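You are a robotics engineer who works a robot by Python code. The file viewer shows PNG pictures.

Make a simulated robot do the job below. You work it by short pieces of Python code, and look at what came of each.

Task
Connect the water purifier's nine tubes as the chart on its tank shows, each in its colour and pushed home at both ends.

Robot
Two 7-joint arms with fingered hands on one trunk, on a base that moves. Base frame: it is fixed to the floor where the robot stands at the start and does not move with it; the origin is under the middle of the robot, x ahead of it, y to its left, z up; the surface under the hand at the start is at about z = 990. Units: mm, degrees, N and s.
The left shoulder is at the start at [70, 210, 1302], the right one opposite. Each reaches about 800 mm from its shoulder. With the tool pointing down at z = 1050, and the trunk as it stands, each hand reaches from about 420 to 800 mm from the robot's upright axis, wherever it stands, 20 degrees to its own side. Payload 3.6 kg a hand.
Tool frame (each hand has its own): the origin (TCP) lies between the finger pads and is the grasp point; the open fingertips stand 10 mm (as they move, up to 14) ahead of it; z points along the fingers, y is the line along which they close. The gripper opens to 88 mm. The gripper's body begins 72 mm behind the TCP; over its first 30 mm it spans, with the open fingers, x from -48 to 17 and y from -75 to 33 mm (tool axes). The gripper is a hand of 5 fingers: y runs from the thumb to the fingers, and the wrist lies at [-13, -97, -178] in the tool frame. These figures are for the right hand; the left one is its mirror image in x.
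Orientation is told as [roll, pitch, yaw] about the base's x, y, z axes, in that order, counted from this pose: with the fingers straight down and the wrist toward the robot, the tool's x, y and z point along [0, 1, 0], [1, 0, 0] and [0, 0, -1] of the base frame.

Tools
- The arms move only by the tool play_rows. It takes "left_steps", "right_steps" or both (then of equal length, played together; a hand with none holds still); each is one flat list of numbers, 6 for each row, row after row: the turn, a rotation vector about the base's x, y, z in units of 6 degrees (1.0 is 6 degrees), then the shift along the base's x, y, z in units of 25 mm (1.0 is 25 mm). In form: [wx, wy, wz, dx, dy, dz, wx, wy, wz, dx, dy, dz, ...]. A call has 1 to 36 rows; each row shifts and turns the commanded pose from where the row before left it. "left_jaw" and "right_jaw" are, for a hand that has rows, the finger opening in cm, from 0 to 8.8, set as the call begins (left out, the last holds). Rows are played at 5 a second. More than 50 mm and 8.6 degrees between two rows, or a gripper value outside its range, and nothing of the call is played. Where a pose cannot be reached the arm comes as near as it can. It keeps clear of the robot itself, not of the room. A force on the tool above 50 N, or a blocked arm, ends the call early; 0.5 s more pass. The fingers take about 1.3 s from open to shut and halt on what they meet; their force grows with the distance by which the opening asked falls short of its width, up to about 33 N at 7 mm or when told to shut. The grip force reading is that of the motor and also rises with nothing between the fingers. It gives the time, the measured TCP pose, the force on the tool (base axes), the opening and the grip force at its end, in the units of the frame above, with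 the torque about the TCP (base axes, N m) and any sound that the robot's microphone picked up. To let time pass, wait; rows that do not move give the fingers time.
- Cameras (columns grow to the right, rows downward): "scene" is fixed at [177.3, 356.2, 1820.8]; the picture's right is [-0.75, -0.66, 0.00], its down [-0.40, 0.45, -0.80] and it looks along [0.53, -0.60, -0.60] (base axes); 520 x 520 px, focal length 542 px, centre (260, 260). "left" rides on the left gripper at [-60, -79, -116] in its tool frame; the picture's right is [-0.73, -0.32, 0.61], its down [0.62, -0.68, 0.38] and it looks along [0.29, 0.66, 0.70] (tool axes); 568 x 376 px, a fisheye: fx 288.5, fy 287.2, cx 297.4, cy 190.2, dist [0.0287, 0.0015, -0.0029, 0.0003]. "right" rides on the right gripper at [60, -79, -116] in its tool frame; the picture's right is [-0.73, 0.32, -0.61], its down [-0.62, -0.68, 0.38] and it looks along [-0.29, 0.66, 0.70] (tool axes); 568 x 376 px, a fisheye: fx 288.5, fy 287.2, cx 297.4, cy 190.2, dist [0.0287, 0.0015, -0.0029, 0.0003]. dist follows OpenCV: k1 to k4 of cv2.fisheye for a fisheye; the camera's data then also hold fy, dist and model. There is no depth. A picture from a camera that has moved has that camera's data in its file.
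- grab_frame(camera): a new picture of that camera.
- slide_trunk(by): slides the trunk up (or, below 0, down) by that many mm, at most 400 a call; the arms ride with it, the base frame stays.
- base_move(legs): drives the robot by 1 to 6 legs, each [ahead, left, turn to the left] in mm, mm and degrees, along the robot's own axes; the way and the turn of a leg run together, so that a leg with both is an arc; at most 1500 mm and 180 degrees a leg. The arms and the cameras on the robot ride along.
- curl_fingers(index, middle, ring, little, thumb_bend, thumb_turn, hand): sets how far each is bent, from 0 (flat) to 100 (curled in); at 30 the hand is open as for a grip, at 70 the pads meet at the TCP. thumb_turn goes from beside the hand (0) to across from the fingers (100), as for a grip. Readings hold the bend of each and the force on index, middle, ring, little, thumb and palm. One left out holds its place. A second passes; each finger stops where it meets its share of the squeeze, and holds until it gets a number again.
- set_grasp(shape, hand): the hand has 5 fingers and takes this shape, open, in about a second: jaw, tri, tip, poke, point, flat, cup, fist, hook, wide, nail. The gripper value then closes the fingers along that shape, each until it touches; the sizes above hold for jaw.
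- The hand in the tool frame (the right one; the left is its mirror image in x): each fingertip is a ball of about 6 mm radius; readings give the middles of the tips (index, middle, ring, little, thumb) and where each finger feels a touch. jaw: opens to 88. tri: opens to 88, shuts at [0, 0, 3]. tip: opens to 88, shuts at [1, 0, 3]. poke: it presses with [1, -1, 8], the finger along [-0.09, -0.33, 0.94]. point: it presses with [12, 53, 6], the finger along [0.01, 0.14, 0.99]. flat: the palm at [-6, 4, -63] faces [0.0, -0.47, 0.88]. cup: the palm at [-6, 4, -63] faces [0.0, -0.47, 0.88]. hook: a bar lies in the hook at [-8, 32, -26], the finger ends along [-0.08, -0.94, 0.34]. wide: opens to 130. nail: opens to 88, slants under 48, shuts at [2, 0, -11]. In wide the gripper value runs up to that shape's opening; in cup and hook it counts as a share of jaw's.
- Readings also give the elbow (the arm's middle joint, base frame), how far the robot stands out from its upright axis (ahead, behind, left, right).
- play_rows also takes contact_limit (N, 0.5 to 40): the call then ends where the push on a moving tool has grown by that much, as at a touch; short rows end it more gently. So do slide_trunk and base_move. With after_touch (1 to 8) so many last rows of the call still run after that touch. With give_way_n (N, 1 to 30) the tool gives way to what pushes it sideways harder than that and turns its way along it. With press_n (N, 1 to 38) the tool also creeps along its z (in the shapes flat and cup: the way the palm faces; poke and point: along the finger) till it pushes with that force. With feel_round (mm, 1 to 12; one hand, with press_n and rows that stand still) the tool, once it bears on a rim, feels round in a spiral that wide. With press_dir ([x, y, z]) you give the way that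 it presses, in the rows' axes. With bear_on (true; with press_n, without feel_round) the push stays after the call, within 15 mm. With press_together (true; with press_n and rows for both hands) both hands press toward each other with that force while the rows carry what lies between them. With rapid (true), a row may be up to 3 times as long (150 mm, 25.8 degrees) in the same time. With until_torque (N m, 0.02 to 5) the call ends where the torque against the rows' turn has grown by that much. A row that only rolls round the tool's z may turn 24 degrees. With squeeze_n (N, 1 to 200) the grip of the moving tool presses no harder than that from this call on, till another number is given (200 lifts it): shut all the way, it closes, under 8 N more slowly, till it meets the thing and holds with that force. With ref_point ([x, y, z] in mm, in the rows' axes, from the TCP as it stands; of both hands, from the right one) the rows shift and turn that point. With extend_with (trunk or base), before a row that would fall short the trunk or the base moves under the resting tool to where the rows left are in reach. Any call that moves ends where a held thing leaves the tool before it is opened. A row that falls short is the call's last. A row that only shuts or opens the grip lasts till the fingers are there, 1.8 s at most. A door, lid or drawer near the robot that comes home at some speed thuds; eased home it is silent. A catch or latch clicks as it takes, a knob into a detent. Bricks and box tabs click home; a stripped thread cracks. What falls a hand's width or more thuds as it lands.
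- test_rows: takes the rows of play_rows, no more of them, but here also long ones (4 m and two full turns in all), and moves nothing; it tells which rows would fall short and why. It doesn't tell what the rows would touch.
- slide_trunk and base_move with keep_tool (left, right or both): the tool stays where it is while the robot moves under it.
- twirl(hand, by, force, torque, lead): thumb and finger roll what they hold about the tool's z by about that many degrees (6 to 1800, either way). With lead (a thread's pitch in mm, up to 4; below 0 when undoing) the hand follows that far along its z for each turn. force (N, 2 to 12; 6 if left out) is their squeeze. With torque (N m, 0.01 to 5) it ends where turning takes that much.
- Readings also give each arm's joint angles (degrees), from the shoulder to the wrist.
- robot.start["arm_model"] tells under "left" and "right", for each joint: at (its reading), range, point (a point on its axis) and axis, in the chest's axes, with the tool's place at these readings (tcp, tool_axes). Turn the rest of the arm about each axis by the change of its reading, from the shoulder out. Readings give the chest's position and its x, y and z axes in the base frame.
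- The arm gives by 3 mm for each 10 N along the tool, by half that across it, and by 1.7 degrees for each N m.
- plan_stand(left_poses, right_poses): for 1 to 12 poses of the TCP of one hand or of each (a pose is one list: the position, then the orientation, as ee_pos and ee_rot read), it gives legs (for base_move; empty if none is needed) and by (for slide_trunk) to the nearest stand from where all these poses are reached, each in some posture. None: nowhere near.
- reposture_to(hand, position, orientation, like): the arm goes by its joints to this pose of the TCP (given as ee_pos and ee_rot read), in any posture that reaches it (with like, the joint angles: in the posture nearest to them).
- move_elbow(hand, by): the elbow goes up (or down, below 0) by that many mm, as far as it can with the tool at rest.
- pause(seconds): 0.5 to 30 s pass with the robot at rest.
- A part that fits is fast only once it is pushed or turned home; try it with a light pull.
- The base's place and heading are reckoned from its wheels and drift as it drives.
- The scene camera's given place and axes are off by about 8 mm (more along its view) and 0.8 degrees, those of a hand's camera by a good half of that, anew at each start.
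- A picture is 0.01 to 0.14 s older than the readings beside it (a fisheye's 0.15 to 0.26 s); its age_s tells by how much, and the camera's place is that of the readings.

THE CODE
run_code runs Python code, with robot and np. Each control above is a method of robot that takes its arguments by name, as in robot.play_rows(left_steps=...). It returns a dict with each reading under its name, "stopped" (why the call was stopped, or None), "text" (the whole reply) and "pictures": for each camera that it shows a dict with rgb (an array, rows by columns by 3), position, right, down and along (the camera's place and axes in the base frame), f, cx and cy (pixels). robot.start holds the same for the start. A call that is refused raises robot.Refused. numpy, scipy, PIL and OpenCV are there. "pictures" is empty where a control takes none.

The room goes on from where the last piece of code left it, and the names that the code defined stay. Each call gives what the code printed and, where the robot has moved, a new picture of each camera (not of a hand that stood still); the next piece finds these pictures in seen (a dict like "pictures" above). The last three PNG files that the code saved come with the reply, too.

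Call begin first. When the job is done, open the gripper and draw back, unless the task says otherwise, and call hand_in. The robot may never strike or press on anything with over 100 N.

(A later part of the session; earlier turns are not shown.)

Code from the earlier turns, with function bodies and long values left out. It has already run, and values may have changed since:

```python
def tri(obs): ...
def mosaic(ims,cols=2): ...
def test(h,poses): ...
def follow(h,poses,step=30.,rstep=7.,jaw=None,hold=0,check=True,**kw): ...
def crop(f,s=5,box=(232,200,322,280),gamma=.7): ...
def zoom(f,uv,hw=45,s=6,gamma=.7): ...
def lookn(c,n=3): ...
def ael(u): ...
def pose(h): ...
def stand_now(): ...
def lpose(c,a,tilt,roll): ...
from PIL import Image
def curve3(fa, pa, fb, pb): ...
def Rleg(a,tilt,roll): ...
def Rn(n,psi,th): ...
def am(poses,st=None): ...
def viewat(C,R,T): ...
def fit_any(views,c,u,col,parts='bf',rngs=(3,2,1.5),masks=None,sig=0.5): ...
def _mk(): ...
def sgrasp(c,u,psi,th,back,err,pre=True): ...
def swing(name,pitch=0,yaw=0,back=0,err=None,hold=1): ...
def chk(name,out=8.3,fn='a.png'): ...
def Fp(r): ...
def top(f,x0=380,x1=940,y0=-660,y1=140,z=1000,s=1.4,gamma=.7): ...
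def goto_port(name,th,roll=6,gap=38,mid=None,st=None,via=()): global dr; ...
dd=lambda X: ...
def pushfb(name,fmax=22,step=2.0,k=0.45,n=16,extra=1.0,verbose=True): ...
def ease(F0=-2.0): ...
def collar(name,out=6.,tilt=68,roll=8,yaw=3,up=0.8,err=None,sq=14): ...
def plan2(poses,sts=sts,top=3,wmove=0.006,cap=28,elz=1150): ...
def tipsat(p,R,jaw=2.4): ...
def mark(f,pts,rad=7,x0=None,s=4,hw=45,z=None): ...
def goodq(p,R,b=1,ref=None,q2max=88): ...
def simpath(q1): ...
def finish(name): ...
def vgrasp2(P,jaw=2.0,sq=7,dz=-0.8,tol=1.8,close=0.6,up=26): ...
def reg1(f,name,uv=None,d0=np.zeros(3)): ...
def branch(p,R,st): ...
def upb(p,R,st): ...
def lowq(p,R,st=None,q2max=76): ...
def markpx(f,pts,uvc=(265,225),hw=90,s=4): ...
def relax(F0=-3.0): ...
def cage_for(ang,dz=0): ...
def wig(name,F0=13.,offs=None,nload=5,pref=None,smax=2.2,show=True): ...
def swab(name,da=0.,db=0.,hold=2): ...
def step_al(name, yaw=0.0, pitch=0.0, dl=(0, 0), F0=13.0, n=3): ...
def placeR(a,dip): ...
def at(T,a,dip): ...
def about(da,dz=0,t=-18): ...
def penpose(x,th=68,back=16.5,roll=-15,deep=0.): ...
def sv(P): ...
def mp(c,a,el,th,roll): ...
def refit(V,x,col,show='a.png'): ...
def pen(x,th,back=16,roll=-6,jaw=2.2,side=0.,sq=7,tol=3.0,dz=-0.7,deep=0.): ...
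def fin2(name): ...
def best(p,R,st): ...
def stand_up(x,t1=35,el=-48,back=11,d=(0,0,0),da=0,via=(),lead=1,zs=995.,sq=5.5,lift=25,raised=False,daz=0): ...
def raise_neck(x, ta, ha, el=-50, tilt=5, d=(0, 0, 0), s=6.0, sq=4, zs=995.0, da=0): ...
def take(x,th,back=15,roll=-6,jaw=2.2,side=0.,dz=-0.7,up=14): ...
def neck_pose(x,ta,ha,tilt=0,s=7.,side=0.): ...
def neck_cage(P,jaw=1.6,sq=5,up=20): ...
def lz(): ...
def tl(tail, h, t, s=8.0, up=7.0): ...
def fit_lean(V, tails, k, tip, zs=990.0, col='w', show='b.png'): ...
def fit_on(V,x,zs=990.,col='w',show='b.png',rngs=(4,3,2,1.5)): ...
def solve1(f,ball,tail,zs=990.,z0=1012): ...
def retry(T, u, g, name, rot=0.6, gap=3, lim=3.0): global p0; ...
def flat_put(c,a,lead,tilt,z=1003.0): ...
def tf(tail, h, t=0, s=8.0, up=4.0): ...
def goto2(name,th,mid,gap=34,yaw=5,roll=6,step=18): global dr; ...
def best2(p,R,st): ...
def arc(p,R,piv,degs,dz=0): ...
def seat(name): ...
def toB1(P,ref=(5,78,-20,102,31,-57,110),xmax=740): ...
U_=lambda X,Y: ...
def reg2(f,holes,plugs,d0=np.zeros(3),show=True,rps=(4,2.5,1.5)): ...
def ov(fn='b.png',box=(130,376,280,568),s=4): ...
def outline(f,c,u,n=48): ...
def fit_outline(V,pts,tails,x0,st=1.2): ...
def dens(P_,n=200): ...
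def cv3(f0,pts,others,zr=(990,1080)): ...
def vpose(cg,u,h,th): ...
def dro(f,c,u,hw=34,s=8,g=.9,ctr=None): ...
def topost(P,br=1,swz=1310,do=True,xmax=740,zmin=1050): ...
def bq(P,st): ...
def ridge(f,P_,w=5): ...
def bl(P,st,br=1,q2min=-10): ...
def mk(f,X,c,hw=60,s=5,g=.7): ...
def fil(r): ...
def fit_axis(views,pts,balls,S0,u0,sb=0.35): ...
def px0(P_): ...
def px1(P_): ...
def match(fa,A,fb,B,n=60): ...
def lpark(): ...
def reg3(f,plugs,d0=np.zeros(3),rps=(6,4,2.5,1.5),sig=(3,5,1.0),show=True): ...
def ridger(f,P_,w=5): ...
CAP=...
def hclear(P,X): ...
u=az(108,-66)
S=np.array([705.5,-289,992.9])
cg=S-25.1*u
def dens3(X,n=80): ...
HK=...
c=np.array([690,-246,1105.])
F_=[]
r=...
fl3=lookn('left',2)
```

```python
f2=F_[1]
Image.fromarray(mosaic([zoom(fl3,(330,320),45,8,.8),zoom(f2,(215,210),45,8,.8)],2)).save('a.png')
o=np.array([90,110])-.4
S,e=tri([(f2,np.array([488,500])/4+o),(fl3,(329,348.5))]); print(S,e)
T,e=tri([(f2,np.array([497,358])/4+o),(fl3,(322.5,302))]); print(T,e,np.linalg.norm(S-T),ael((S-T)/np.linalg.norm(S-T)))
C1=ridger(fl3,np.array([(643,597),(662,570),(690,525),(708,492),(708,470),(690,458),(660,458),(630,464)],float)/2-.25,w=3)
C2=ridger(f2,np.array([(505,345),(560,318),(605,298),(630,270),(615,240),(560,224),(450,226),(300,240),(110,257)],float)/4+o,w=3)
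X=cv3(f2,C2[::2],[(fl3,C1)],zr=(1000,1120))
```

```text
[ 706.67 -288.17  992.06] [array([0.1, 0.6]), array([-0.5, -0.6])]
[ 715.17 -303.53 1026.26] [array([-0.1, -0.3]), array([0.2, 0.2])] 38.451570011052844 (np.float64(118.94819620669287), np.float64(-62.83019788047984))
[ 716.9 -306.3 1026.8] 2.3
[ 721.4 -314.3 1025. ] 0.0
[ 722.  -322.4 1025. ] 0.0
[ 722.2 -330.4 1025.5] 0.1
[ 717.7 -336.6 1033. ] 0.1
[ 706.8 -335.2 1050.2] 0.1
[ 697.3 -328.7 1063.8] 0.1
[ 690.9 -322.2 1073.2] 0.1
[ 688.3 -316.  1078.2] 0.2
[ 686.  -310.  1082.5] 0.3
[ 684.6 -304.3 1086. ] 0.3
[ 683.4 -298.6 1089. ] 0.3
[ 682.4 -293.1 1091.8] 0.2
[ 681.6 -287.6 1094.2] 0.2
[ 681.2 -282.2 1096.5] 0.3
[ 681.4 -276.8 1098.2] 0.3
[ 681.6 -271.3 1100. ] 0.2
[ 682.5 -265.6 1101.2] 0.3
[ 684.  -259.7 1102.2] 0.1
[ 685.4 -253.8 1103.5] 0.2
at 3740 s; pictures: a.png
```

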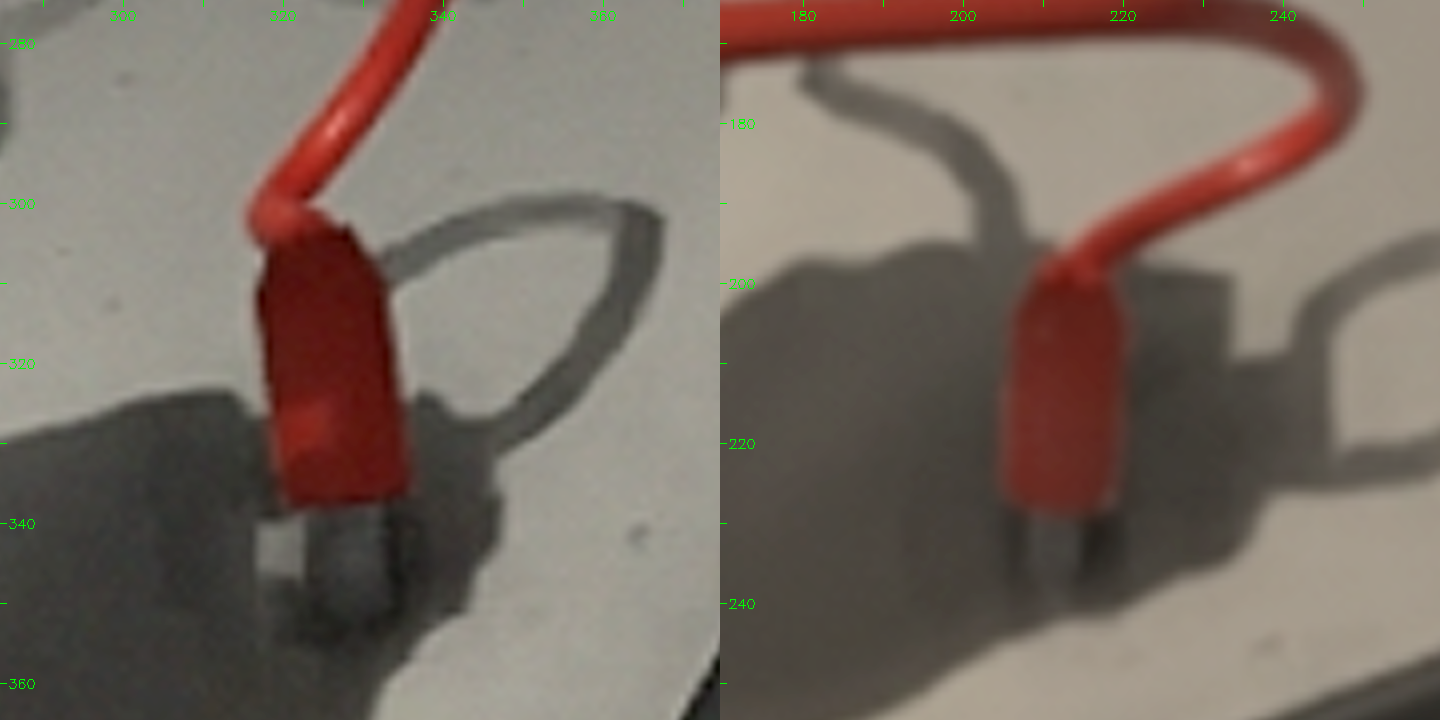

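```python
EXT=[((-13,-30,-100),(-13,-65,-135),36),((-13,-65,-135),(-13,-97,-178),42),((60,-79,-116),(66,-95,-133),24),((55,-85,-125),(10,-70,-135),12)]
CAPL=[((0,6,4),(3,14,-15),6.5),((3,14,-15),(6,22,-38),7),((6,22,-38),(6,22,-72),8),((-7,-2,-47),(-8,12,-33),6.5),((-8,12,-33),(-8,30,-42),7),((-8,30,-42),(-8,22,-72),8)]+CAP[6:12]+[((0,-8,4),(0,-16,-17),7),((0,-16,-17),(0,-33,-50),9)]+CAP[14:]+EXT
def capspts(P,caps,mir=False):
    p,R=P; Q=[];r=[]
    for a,b,r_ in caps:
        X=np.linspace(a,b,7)*([-1,1,1] if mir else 1); Q.append(p+X@R.T); r+=[r_]*7
    return np.vstack(Q),np.array(r)
def hh(PR,PL):
    A,ra=capspts(PR,CAP+EXT); B,rb=capspts(PL,CAPL,True); D=np.linalg.norm(A[:,None]-B[None],axis=2)-ra[:,None]-rb[None]; i,j=np.unravel_index(D.argmin(),D.shape); return round(float(D.min())),int(i//7),int(j//7)
S[2]=992.7; u=(S-T)/np.linalg.norm(S-T); cg=S-25.1*u
HK=dens3(np.vstack([[T],X[1:],[c]]),80)
PLc=pose('left')
for th in (45,51,57):
  for h in (15,30,45,60,75):
    P=vpose(cg,u,h,th); print(th,h,[float(hclear(P,HK)[0])]+list(hclear(P,HK)[1:]),'hh',hh(P,PLc),hh(P,lpose(c,-132,30,60)),'wrist',(P[0]+P[1]@[-13,-97,-178]).round(),'cam',(P[0]+P[1]@[60,-79,-116]).round(),bq(P,stand_now()))
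```

```text
45 15 [-2.6, 3, [-13, 18, -13]] hh (41, 19, 8) (57, 14, 12) wrist [ 840. -238. 1165.] cam [ 829. -213. 1071.] (-50, [65, 5, -59, 11, 32, -110, 53])
45 30 [-0.2, 3, [-16, 16, -9]] hh (11, 19, 8) (35, 19, 8) wrist [ 803. -220. 1183.] cam [ 796. -192. 1090.] (-50, [66, 4, -60, 11, 30, -97, 44])
45 45 [1.7, 3, [-15, 12, -7]] hh (-14, 19, 8) (6, 19, 8) wrist [ 760. -214. 1196.] cam [ 757. -180. 1105.] (6, [87, 18, -136, 55, 94, -75, 62])
45 60 [3.8, 3, [-16, 9, -5]] hh (-34, 20, 18) (-28, 20, 17) wrist [ 718. -219. 1205.] cam [ 716. -180. 1115.] (12, [89, 28, -129, 73, 76, -69, 64])
45 75 [2.2, 15, [14, -55, -87]] hh (-25, 20, 14) (-32, 20, 15) wrist [ 680. -233. 1208.] cam [ 678. -190. 1120.] (19, [89, 36, -127, 86, 60, -62, 64])
51 15 [-4.3, 4, [-13, 20, -15]] hh (36, 19, 8) (53, 14, 12) wrist [ 828. -247. 1177.] cam [ 827. -220. 1083.] (-50, [66, 6, -59, 11, 36, -106, 57])
51 30 [-1.0, 3, [-14, 16, -11]] hh (11, 19, 8) (33, 19, 8) wrist [ 792. -233. 1193.] cam [ 795. -199. 1101.] (-4, [81, 13, -133, 35, 104, -85, 61])
51 45 [1.4, 3, [-14, 12, -8]] hh (-14, 20, 17) (10, 19, 8) wrist [ 753. -229. 1204.] cam [ 756. -189. 1116.] (8, [90, 20, -139, 60, 97, -69, 66])
51 60 [3.6, 3, [-17, 10, -6]] hh (-36, 20, 16) (-30, 20, 11) wrist [ 714. -236. 1211.] cam [ 716. -190. 1125.] (16, [91, 30, -131, 76, 77, -64, 67])
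51 75 [1.5, 14, [-5, -57, -68]] hh (-13, 20, 13) (-28, 20, 15) wrist [ 679. -252. 1213.] cam [ 679. -200. 1130.] (20, [90, 39, -127, 86, 63, -57, 64])
57 15 [-5.8, 4, [-12, 22, -17]] hh (33, 19, 8) (50, 14, 12) wrist [ 815. -255. 1188.] cam [ 824. -227. 1095.] (-50, [66, 7, -60, 11, 38, -102, 60])
57 30 [-1.9, 3, [-14, 18, -12]] hh (13, 19, 8) (33, 19, 8) wrist [ 781. -245. 1202.] cam [ 792. -208. 1112.] (4, [86, 17, -139, 46, 109, -77, 68])
57 45 [1.0, 3, [-15, 13, -10]] hh (-16, 20, 11) (5, 20, 11) wrist [ 744. -244. 1211.] cam [ 754. -199. 1126.] (14, [90, 26, -133, 65, 93, -67, 70])
57 60 [3.3, 3, [-16, 10, -8]] hh (-33, 20, 15) (-27, 20, 11) wrist [ 708. -254. 1216.] cam [ 716. -200. 1135.] (18, [87, 36, -123, 78, 74, -63, 67])
57 75 [-0.3, 14, [-7, -54, -63]] hh (-5, 20, 2) (-28, 20, 2) wrist [ 678. -270. 1216.] cam [ 681. -211. 1139.] (24, [84, 44, -117, 87, 62, -57, 61])
at 3740 s; pictures: none, as the robot has not moved
```

```python
PRs={h:vpose(cg,u,h,54) for h in (50,60,70)}
b=stand_now()
for a_ in (-132,-115):
 for ro in (50,65,80):
  for t_ in (20,5,-10,-25):
    P=lpose(c,a_,t_,ro); print(a_,ro,t_,[hh(PRs[h],P)[0] for h in PRs],'wrist',(P[0]+P[1]@[13,-97,-178]).round(),'cam',(P[0]+P[1]@[-60,-79,-116]).round(),bl(P,b,q2min=-20),bl(P,b+[-60,-40,0,0],q2min=-20))
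```

```text
-132 50 20 [2, -25, -31] wrist [ 599.  -64. 1137.] cam [ 566. -156. 1130.] (29, [50, 6, -86, 74, -74, -16, 139]) (25, [39, 2, -56, 64, 128, -11, -83])
-132 50 5 [8, -8, -28] wrist [ 561.  -91. 1146.] cam [ 549. -185. 1124.] (27, [52, 4, -91, 80, -46, -34, 106]) (30, [55, 7, -89, 73, -55, -25, 118])
-132 50 -10 [12, -2, -19] wrist [ 528. -126. 1147.] cam [ 538. -217. 1113.] (22, [48, -1, -90, 80, -44, -49, 90]) (27, [52, 4, -88, 75, -45, -40, 95])
-132 50 -25 [15, 1, -10] wrist [ 504. -165. 1140.] cam [ 535. -248. 1098.] (15, [43, -8, -89, 74, -49, -61, 80]) (20, [52, -3, -92, 71, -44, -57, 88])
-132 65 20 [5, -23, -27] wrist [ 598.  -63. 1087.] cam [ 566. -155. 1089.] (14, [22, -9, -42, 64, 144, -23, -125]) (15, [30, -8, -35, 52, 141, -32, -120])
-132 65 5 [16, -7, -28] wrist [ 558.  -89. 1093.] cam [ 549. -185. 1086.] (25, [47, 2, -93, 70, -83, -41, 136]) (20, [54, 4, -96, 62, -88, -40, 152])
-132 65 -10 [16, 8, -19] wrist [ 525. -123. 1093.] cam [ 540. -218. 1079.] (20, [43, -3, -92, 70, -73, -52, 114]) (24, [47, 1, -89, 65, -77, -46, 124])
-132 65 -25 [16, 8, -3] wrist [ 502. -164. 1089.] cam [ 540. -251. 1068.] (13, [40, -10, -90, 63, -72, -63, 102]) (17, [44, -6, -87, 60, -73, -57, 108])
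-132 80 20 [10, -16, -30] wrist [ 606.  -70. 1038.] cam [ 572. -161. 1050.] (6, [24, -17, -31, 44, 151, -50, -145]) (10, [49, -13, -88, 19, -137, -64, -157])
-132 80 5 [17, -1, -21] wrist [ 566.  -95. 1041.] cam [ 556. -192. 1049.] (16, [49, -6, -105, 52, -94, -62, 156]) (4, [27, -17, -26, 41, 160, -47, -160])
-132 80 -10 [17, 9, -10] wrist [ 533. -130. 1041.] cam [ 548. -226. 1046.] (14, [39, -9, -92, 52, -97, -62, 137]) (15, [43, -8, -87, 44, -103, -59, 149])
-132 80 -25 [17, 9, 3] wrist [ 510. -171. 1039.] cam [ 549. -260. 1042.] (5, [36, -18, -90, 43, -93, -72, 125]) (8, [42, -15, -92, 37, -89, -70, 134])
-115 50 20 [10, -15, -24] wrist [ 550.  -99. 1137.] cam [ 545. -196. 1130.] (26, [51, 3, -93, 79, -48, -41, 118]) (29, [54, 6, -91, 73, -54, -32, 128])
-115 50 5 [12, 0, -23] wrist [ 521. -136. 1146.] cam [ 537. -229. 1124.] (20, [48, -3, -91, 79, -43, -55, 99]) (25, [52, 2, -89, 74, -43, -46, 104])
-115 50 -10 [13, -1, -10] wrist [ 500. -178. 1147.] cam [ 536. -262. 1113.] (13, [44, -10, -89, 72, -45, -67, 88]) (18, [53, -5, -92, 70, -39, -62, 95])
-115 50 -25 [14, -1, -13] wrist [ 488. -223. 1140.] cam [ 542. -293. 1098.] (-50, [89, -53, -169, 59, 48, -78, 134]) (9, [49, -14, -90, 59, -43, -72, 85])
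-115 65 20 [16, -7, -25] wrist [ 548.  -98. 1087.] cam [ 544. -195. 1089.] (23, [43, 0, -88, 69, -84, -42, 137]) (20, [50, 3, -91, 62, -87, -42, 152])
-115 65 5 [16, 8, -20] wrist [ 518. -134. 1093.] cam [ 537. -229. 1086.] (18, [39, -5, -87, 69, -74, -53, 116]) (22, [47, -1, -90, 64, -72, -51, 126])
-115 65 -10 [16, 8, -4] wrist [ 497. -176. 1093.] cam [ 538. -263. 1079.] (11, [40, -12, -91, 62, -67, -68, 105]) (15, [44, -8, -88, 59, -67, -62, 111])
-115 65 -25 [16, 8, 0] wrist [ 486. -222. 1089.] cam [ 548. -295. 1068.] (-50, [71, -52, 177, 46, 40, -88, 139]) (5, [44, -18, -91, 45, -63, -74, 104])
-115 80 20 [17, 2, -20] wrist [ 558. -103. 1038.] cam [ 553. -199. 1050.] (16, [45, -7, -100, 52, -97, -61, 155]) (4, [53, -7, -109, 41, -91, -65, 168])
-115 80 5 [17, 9, -8] wrist [ 527. -138. 1041.] cam [ 546. -233. 1049.] (12, [39, -11, -93, 51, -94, -65, 137]) (14, [43, -9, -88, 44, -98, -61, 148])
-115 80 -10 [17, 9, 5] wrist [ 506. -181. 1041.] cam [ 549. -268. 1046.] (-50, [62, -45, 174, 40, 17, -95, 154]) (6, [43, -17, -93, 36, -85, -72, 134])
-115 80 -25 [17, 9, 5] wrist [ 496. -227. 1039.] cam [ 560. -301. 1042.] (-50, [42, -46, 158, 11, 30, -89, 136]) (-50, [47, -39, 172, 11, 18, -84, 140])
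at 3740 s; pictures: none, as the robot has not moved
```

```python
def lmove(c_,t_,ro,a_=-132,step=5,hold=4):
    r=follow('left',[lpose(c_,a_,t_,ro)],step=step,rstep=2.5,hold=hold); fil(r); return r
def two(fn='a.png',bl_=(250,200,420,376),br_=(110,110,300,286)):
    global fl3,f2
    fl3=lookn('left',2); f2=lookn('right',2)
    Image.fromarray(np.hstack([crop(fl3,4,bl_,.8),crop(f2,4,br_,.8)])).save(fn)
lmove((693,-246,1118),48,30); two('b.png')
lmove((728,-243,1120),48,25,hold=8); two()
```

```text
t 3741.7 L open 0.1 ff [0.0, 0.0, 0.0, 0.0, 0.0, 0.1] tips [[-1.7, 6.3, 4.2], [-0.7, -7.5, 4.5]] F [0.5, 0.2, -0.9] touch None 
t 3744.9 L open 0.1 ff [0.0, 0.0, 0.1, 0.0, 0.0, 0.0] tips [[-1.7, 6.3, 4.2], [-0.7, -7.5, 4.5]] F [0.4, -1.0, 0.0] touch None
at 3745 s; pictures: scene, left, b.png, a.png
```

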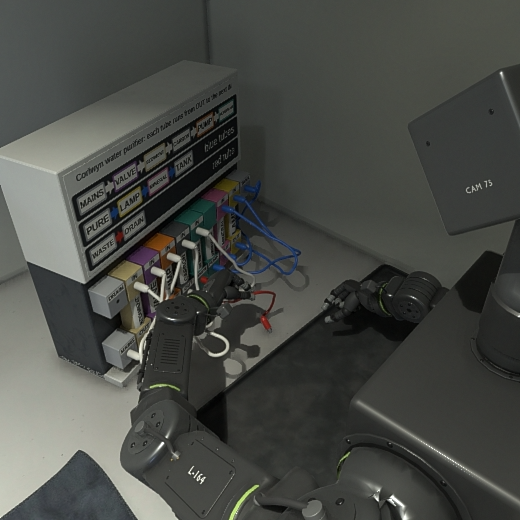

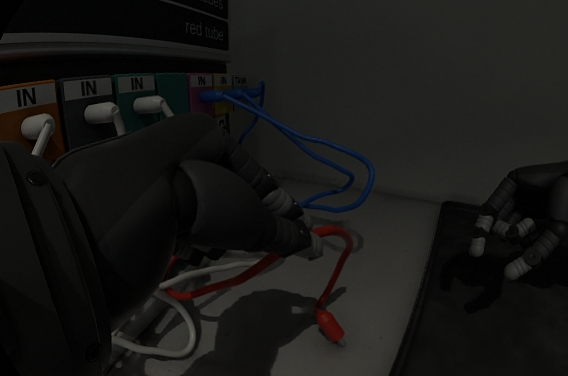

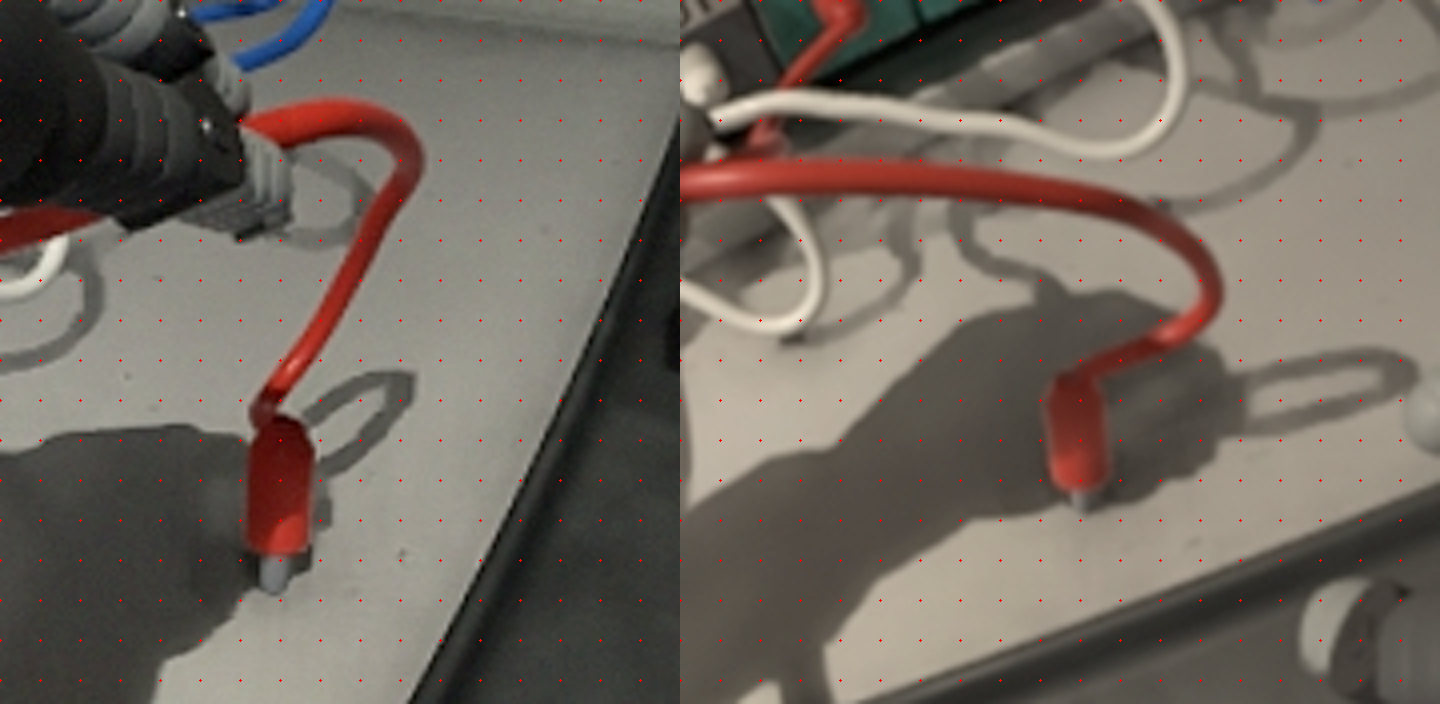

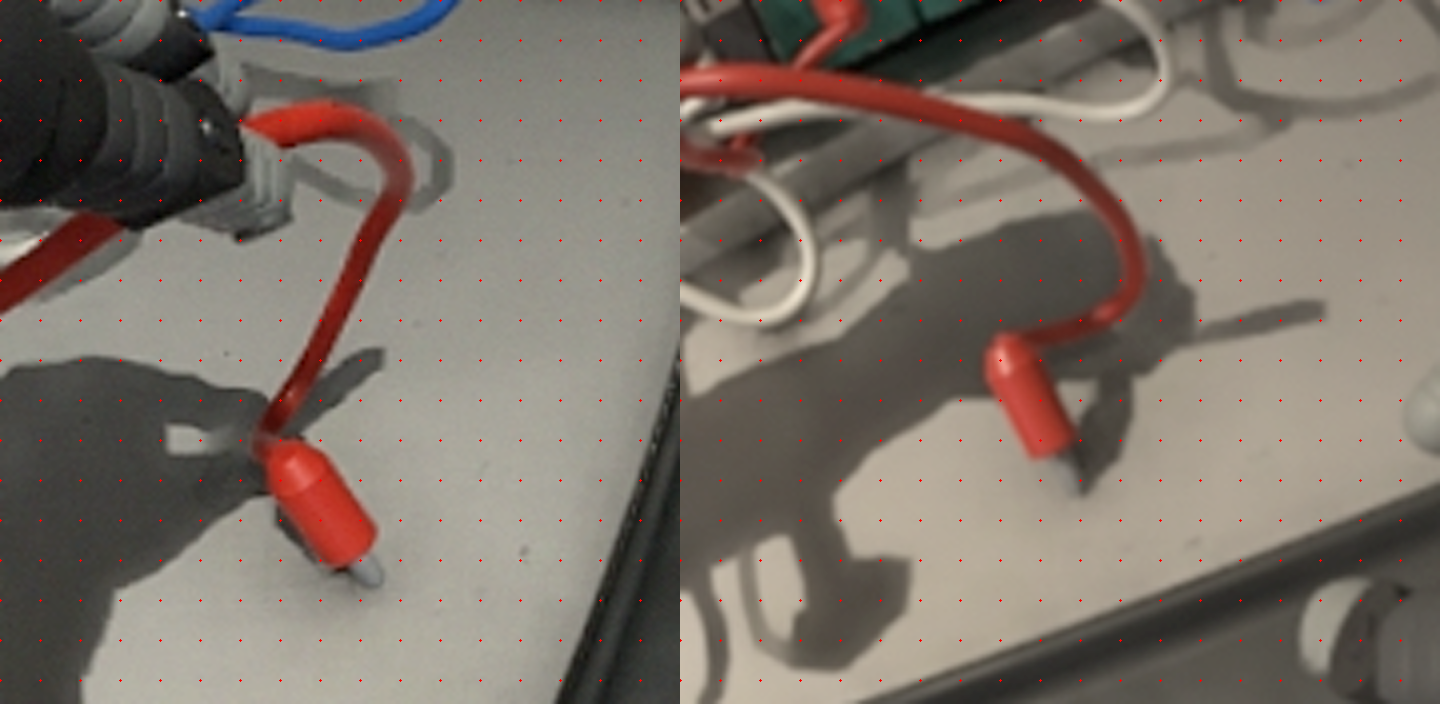

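```python
lmove((732,-245,1142),52,25,hold=8); two(br_=(90,70,280,246))
```

```text
t 3747.6 L open 0.1 ff [0.1, 0.0, 0.0, 0.0, 0.0, 0.0] tips [[-1.7, 6.3, 4.2], [-0.7, -7.5, 4.5]] F [-0.2, -0.1, -0.8] touch None
at 3748 s; pictures: scene, left, a.png
```

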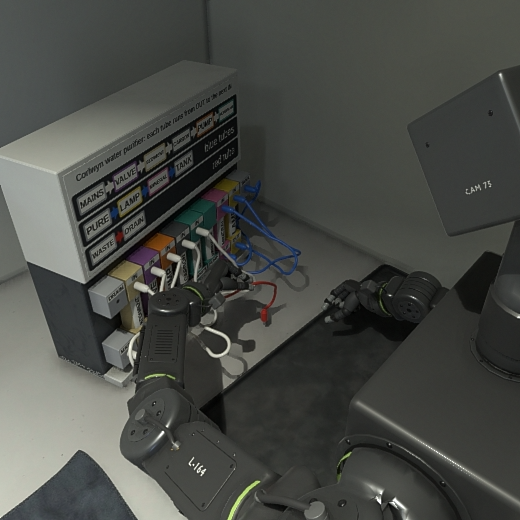

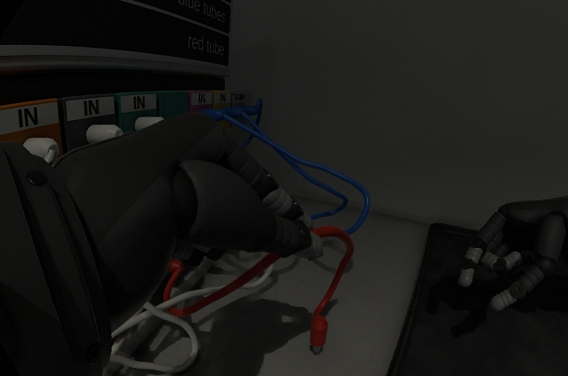

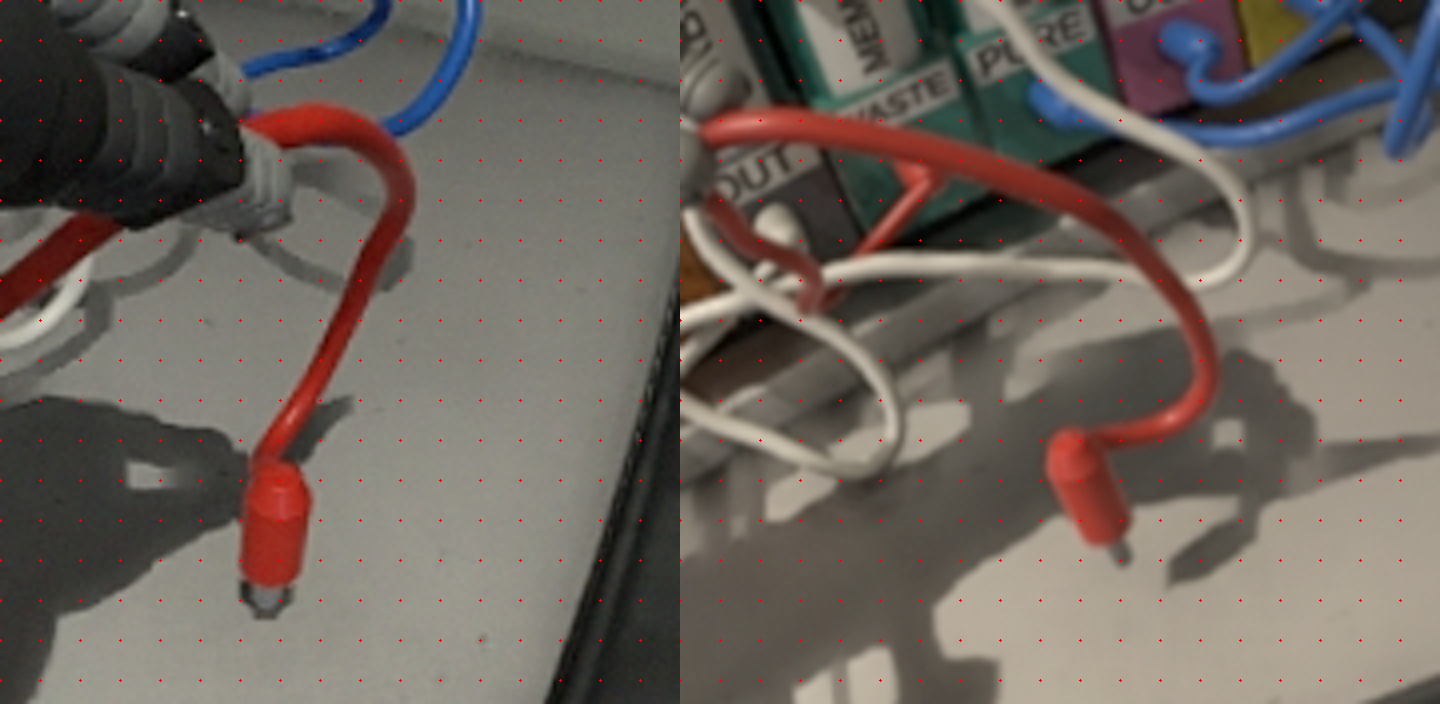

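```python
def pl2(bl,tl,br,tr,ol=(250,200),or_=(90,70)):
    L=lambda p:np.array(p)/4+ol-.4; R_=lambda p:(np.array(p)-[680,0])/4+or_-.4
    S,e1=tri([(fl3,L(bl)),(f2,R_(br))]); T,e2=tri([(fl3,L(tl)),(f2,R_(tr))]); u=(S-T)/np.linalg.norm(S-T)
    print('ball',S.round(1),'tail',T.round(1),'len',np.linalg.norm(S-T).round(1),'az/el',np.round(ael(u),1),np.abs(e1).max(),np.abs(e2).max()); return S,T,u
def hk2(pl,pr_,ol=(250,200),or_=(90,70),zr=(995,1160),k=3):
    C1=ridger(fl3,np.array(pl,float)/4+ol-.4,w=3); C2=ridger(f2,(np.array(pr_,float)-[680,0])/4+or_-.4,w=3); return cv3(f2,C2[::k],[(fl3,C1)],zr=zr)
S,T,u=pl2((264,600),(268,468),(1120,555),(1072,437))
X=hk2([(268,455),(300,405),(345,320),(385,240),(402,190),(385,150),(340,122),(290,122),(260,130)],[(1095,440),(1150,430),(1190,410),(1205,365),(1175,290),(1110,215),(1000,170),(880,135),(780,122),(720,130)])
```

```text
ball [ 730.8 -286.1 1006.3] tail [ 733.4 -288.1 1043.8] len 37.7 az/el [142.9 -85. ] 1.4 0.2
[ 734.1 -292.6 1040. ] 2.7
[ 738.8 -305.2 1034. ] 0.2
[ 736.7 -317.4 1038.8] 0.2
[ 731.6 -321.9 1056. ] 0.2
[ 727.4 -320.1 1073. ] 0.2
[ 722.8 -315.5 1088. ] 0.3
[ 719.9 -310.6 1100.2] 0.0
[ 719.  -303.2 1109. ] 0.2
[ 718.5 -295.5 1116.5] 0.2
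[ 718.9 -287.5 1123. ] 0.4
[ 720.  -279.5 1129. ] 0.3
[ 720.7 -271.1 1134.2] 0.3
[ 730.  -260.5 1136.5] 0.2
[ 716.9 -254.  1143.2] 0.1
at 3748 s; pictures: none, as the robot has not moved
```

```python
lmove((740,-245,1140),52,25,hold=6)
lmove((738,-247,1122),52,25,hold=2)
lmove((722,-249,1108),50,30,hold=3); two('b.png',br_=(90,90,280,266))
lmove((704,-251,1094),48,35,hold=3); two(br_=(90,90,280,266))
```

```text
t 3749.3 L open 0.1 ff [0.0, 0.1, 0.1, 0.0, 0.0, 0.0] tips [[-1.7, 6.3, 4.2], [-0.7, -7.5, 4.5]] F [0.0, -0.7, -0.5] touch None 
t 3750.6 L open 0.1 ff [0.0, 0.0, 0.0, 0.0, 0.1, 0.0] tips [[-1.7, 6.3, 4.2], [-0.7, -7.5, 4.5]] F [-0.2, 0.7, 0.8] touch None 
t 3752.3 L open 0.1 ff [0.1, 0.0, 0.1, 0.0, 0.0, 0.1] tips [[-1.7, 6.3, 4.2], [-0.7, -7.5, 4.5]] F [0.4, -0.7, 0.8] touch None 
t 3754.0 L open 0.1 ff [0.1, 0.0, 0.0, 0.0, 0.0, 0.0] tips [[-1.7, 6.3, 4.2], [-0.7, -7.5, 4.5]] F [0.1, 0.3, 0.3] touch None
at 3754 s; pictures: scene, left, b.png, a.png
```

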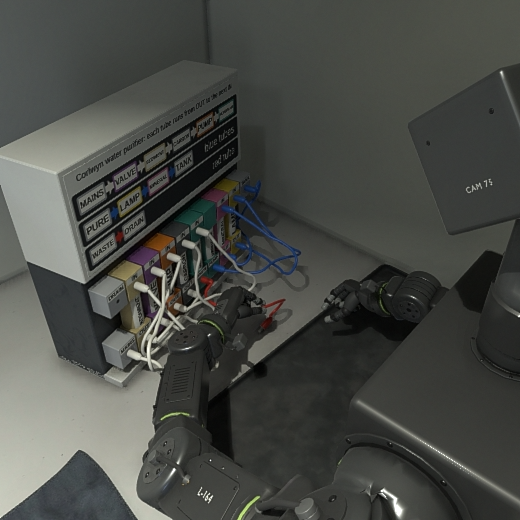

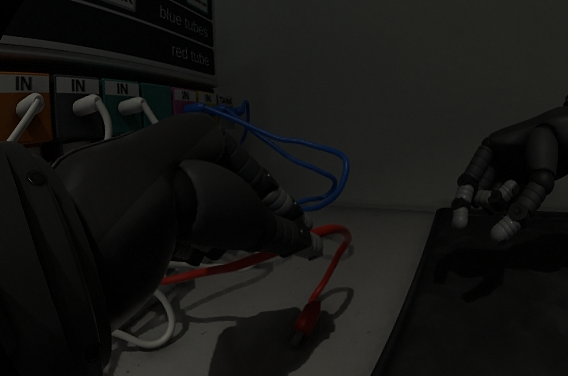

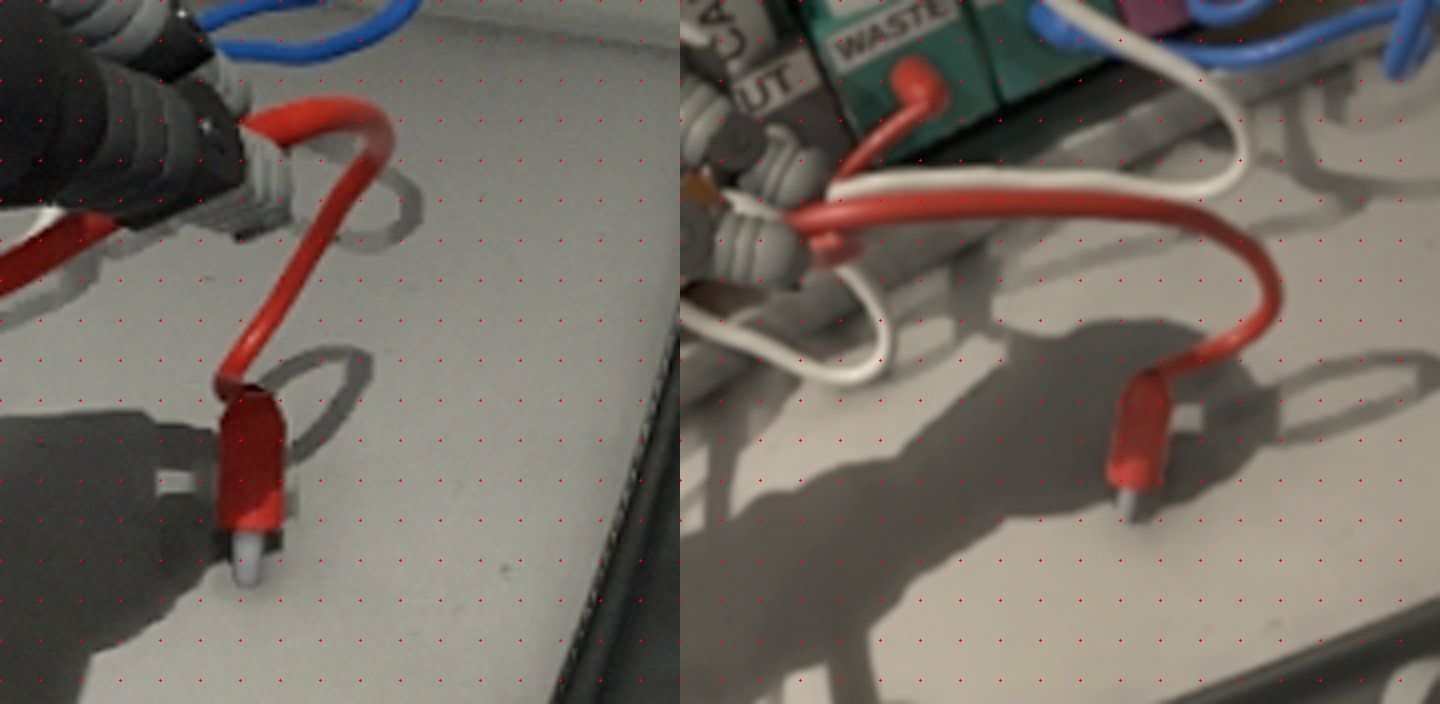

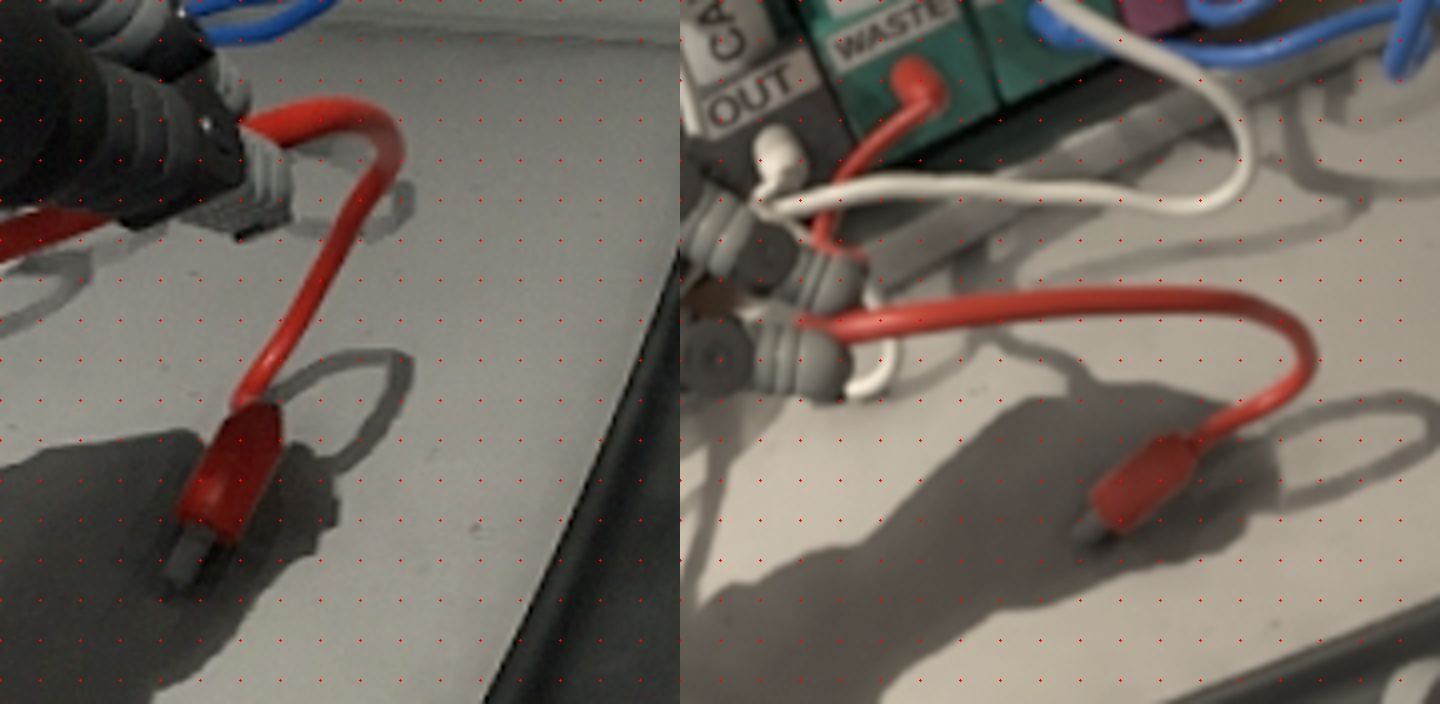

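```python
S,T,u=pl2((180,578),(256,405),(1085,530),(1195,440),or_=(90,90))
X=hk2([(245,398),(275,355),(320,275),(360,200),(388,160),(380,125),(340,108),(290,118),(260,128)],[(1205,432),(1255,408),(1295,380),(1305,345),(1270,312),(1200,298),(1100,300),(980,312),(860,325)],or_=(90,90))
```

```text
ball [ 731.  -272.2  992.6] tail [ 729.6 -307.2 1010.5] len 39.3 az/el [ 87.6 -27.1] 1.8 0.2
[ 732.8 -310.2 1008. ] 2.6
[ 738.6 -321.8 1004.8] 0.1
[ 736.8 -333.  1008.8] 0.1
[ 727.9 -338.6 1026.2] 0.1
[ 716.  -332.  1047.5] 0.2
[ 705.3 -323.1 1063. ] 0.2
[ 703.  -314.8 1069.8] 0.1
[ 700.7 -306.5 1075.2] 0.3
[ 698.9 -298.5 1080. ] 0.3
[ 698.1 -290.6 1083.5] 0.1
[ 697.3 -282.8 1086.8] 0.1
[ 697.5 -274.9 1089.2] 0.0
[ 698.9 -266.7 1090.8] 0.1
[ 700.2 -258.5 1092.5] 0.4
at 3754 s; pictures: none, as the robot has not moved
```

```python
lmove((722,-245,1125),50,30,hold=0)
lmove((748,-245,1142),52,25,hold=10); two('c.png',br_=(90,70,280,246))
lmove((748,-245,1125),52,25,hold=3)
lmove((726,-244,1118),50,30,hold=3); two('b.png',br_=(90,70,280,246))
lmove((706,-243,1107),48,35,hold=3); two(br_=(90,90,280,266))
```

```text
t 3756.2 L open 0.1 ff [0.0, 0.0, 0.0, 0.1, 0.0, 0.0] tips [[-1.7, 6.3, 4.2], [-0.7, -7.5, 4.5]] F [0.1, 0.4, 0.1] touch None 
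t 3759.6 L open 0.1 ff [0.0, 0.1, 0.0, 0.0, 0.0, 0.0] tips [[-1.7, 6.3, 4.2], [-0.7, -7.5, 4.5]] F [-1.0, 0.2, -0.5] touch None 
t 3761.1 L open 0.1 ff [0.0, 0.0, 0.0, 0.0, 0.0, 0.0] tips [[-1.7, 6.3, 4.2], [-0.7, -7.5, 4.5]] F [-1.4, 1.2, -0.2] touch None 
t 3762.8 L open 0.1 ff [0.0, 0.0, 0.0, 0.0, 0.1, 0.0] tips [[-1.7, 6.3, 4.2], [-0.7, -7.5, 4.5]] F [1.6, 0.1, -0.3] touch None 
t 3764.5 L open 0.1 ff [0.0, 0.1, 0.0, 0.0, 0.0, 0.1] tips [[-1.7, 6.3, 4.2], [-0.7, -7.5, 4.5]] F [-0.1, 0.1, 0.5] touch None
at 3765 s; pictures: scene, left, c.png, b.png, a.png
```

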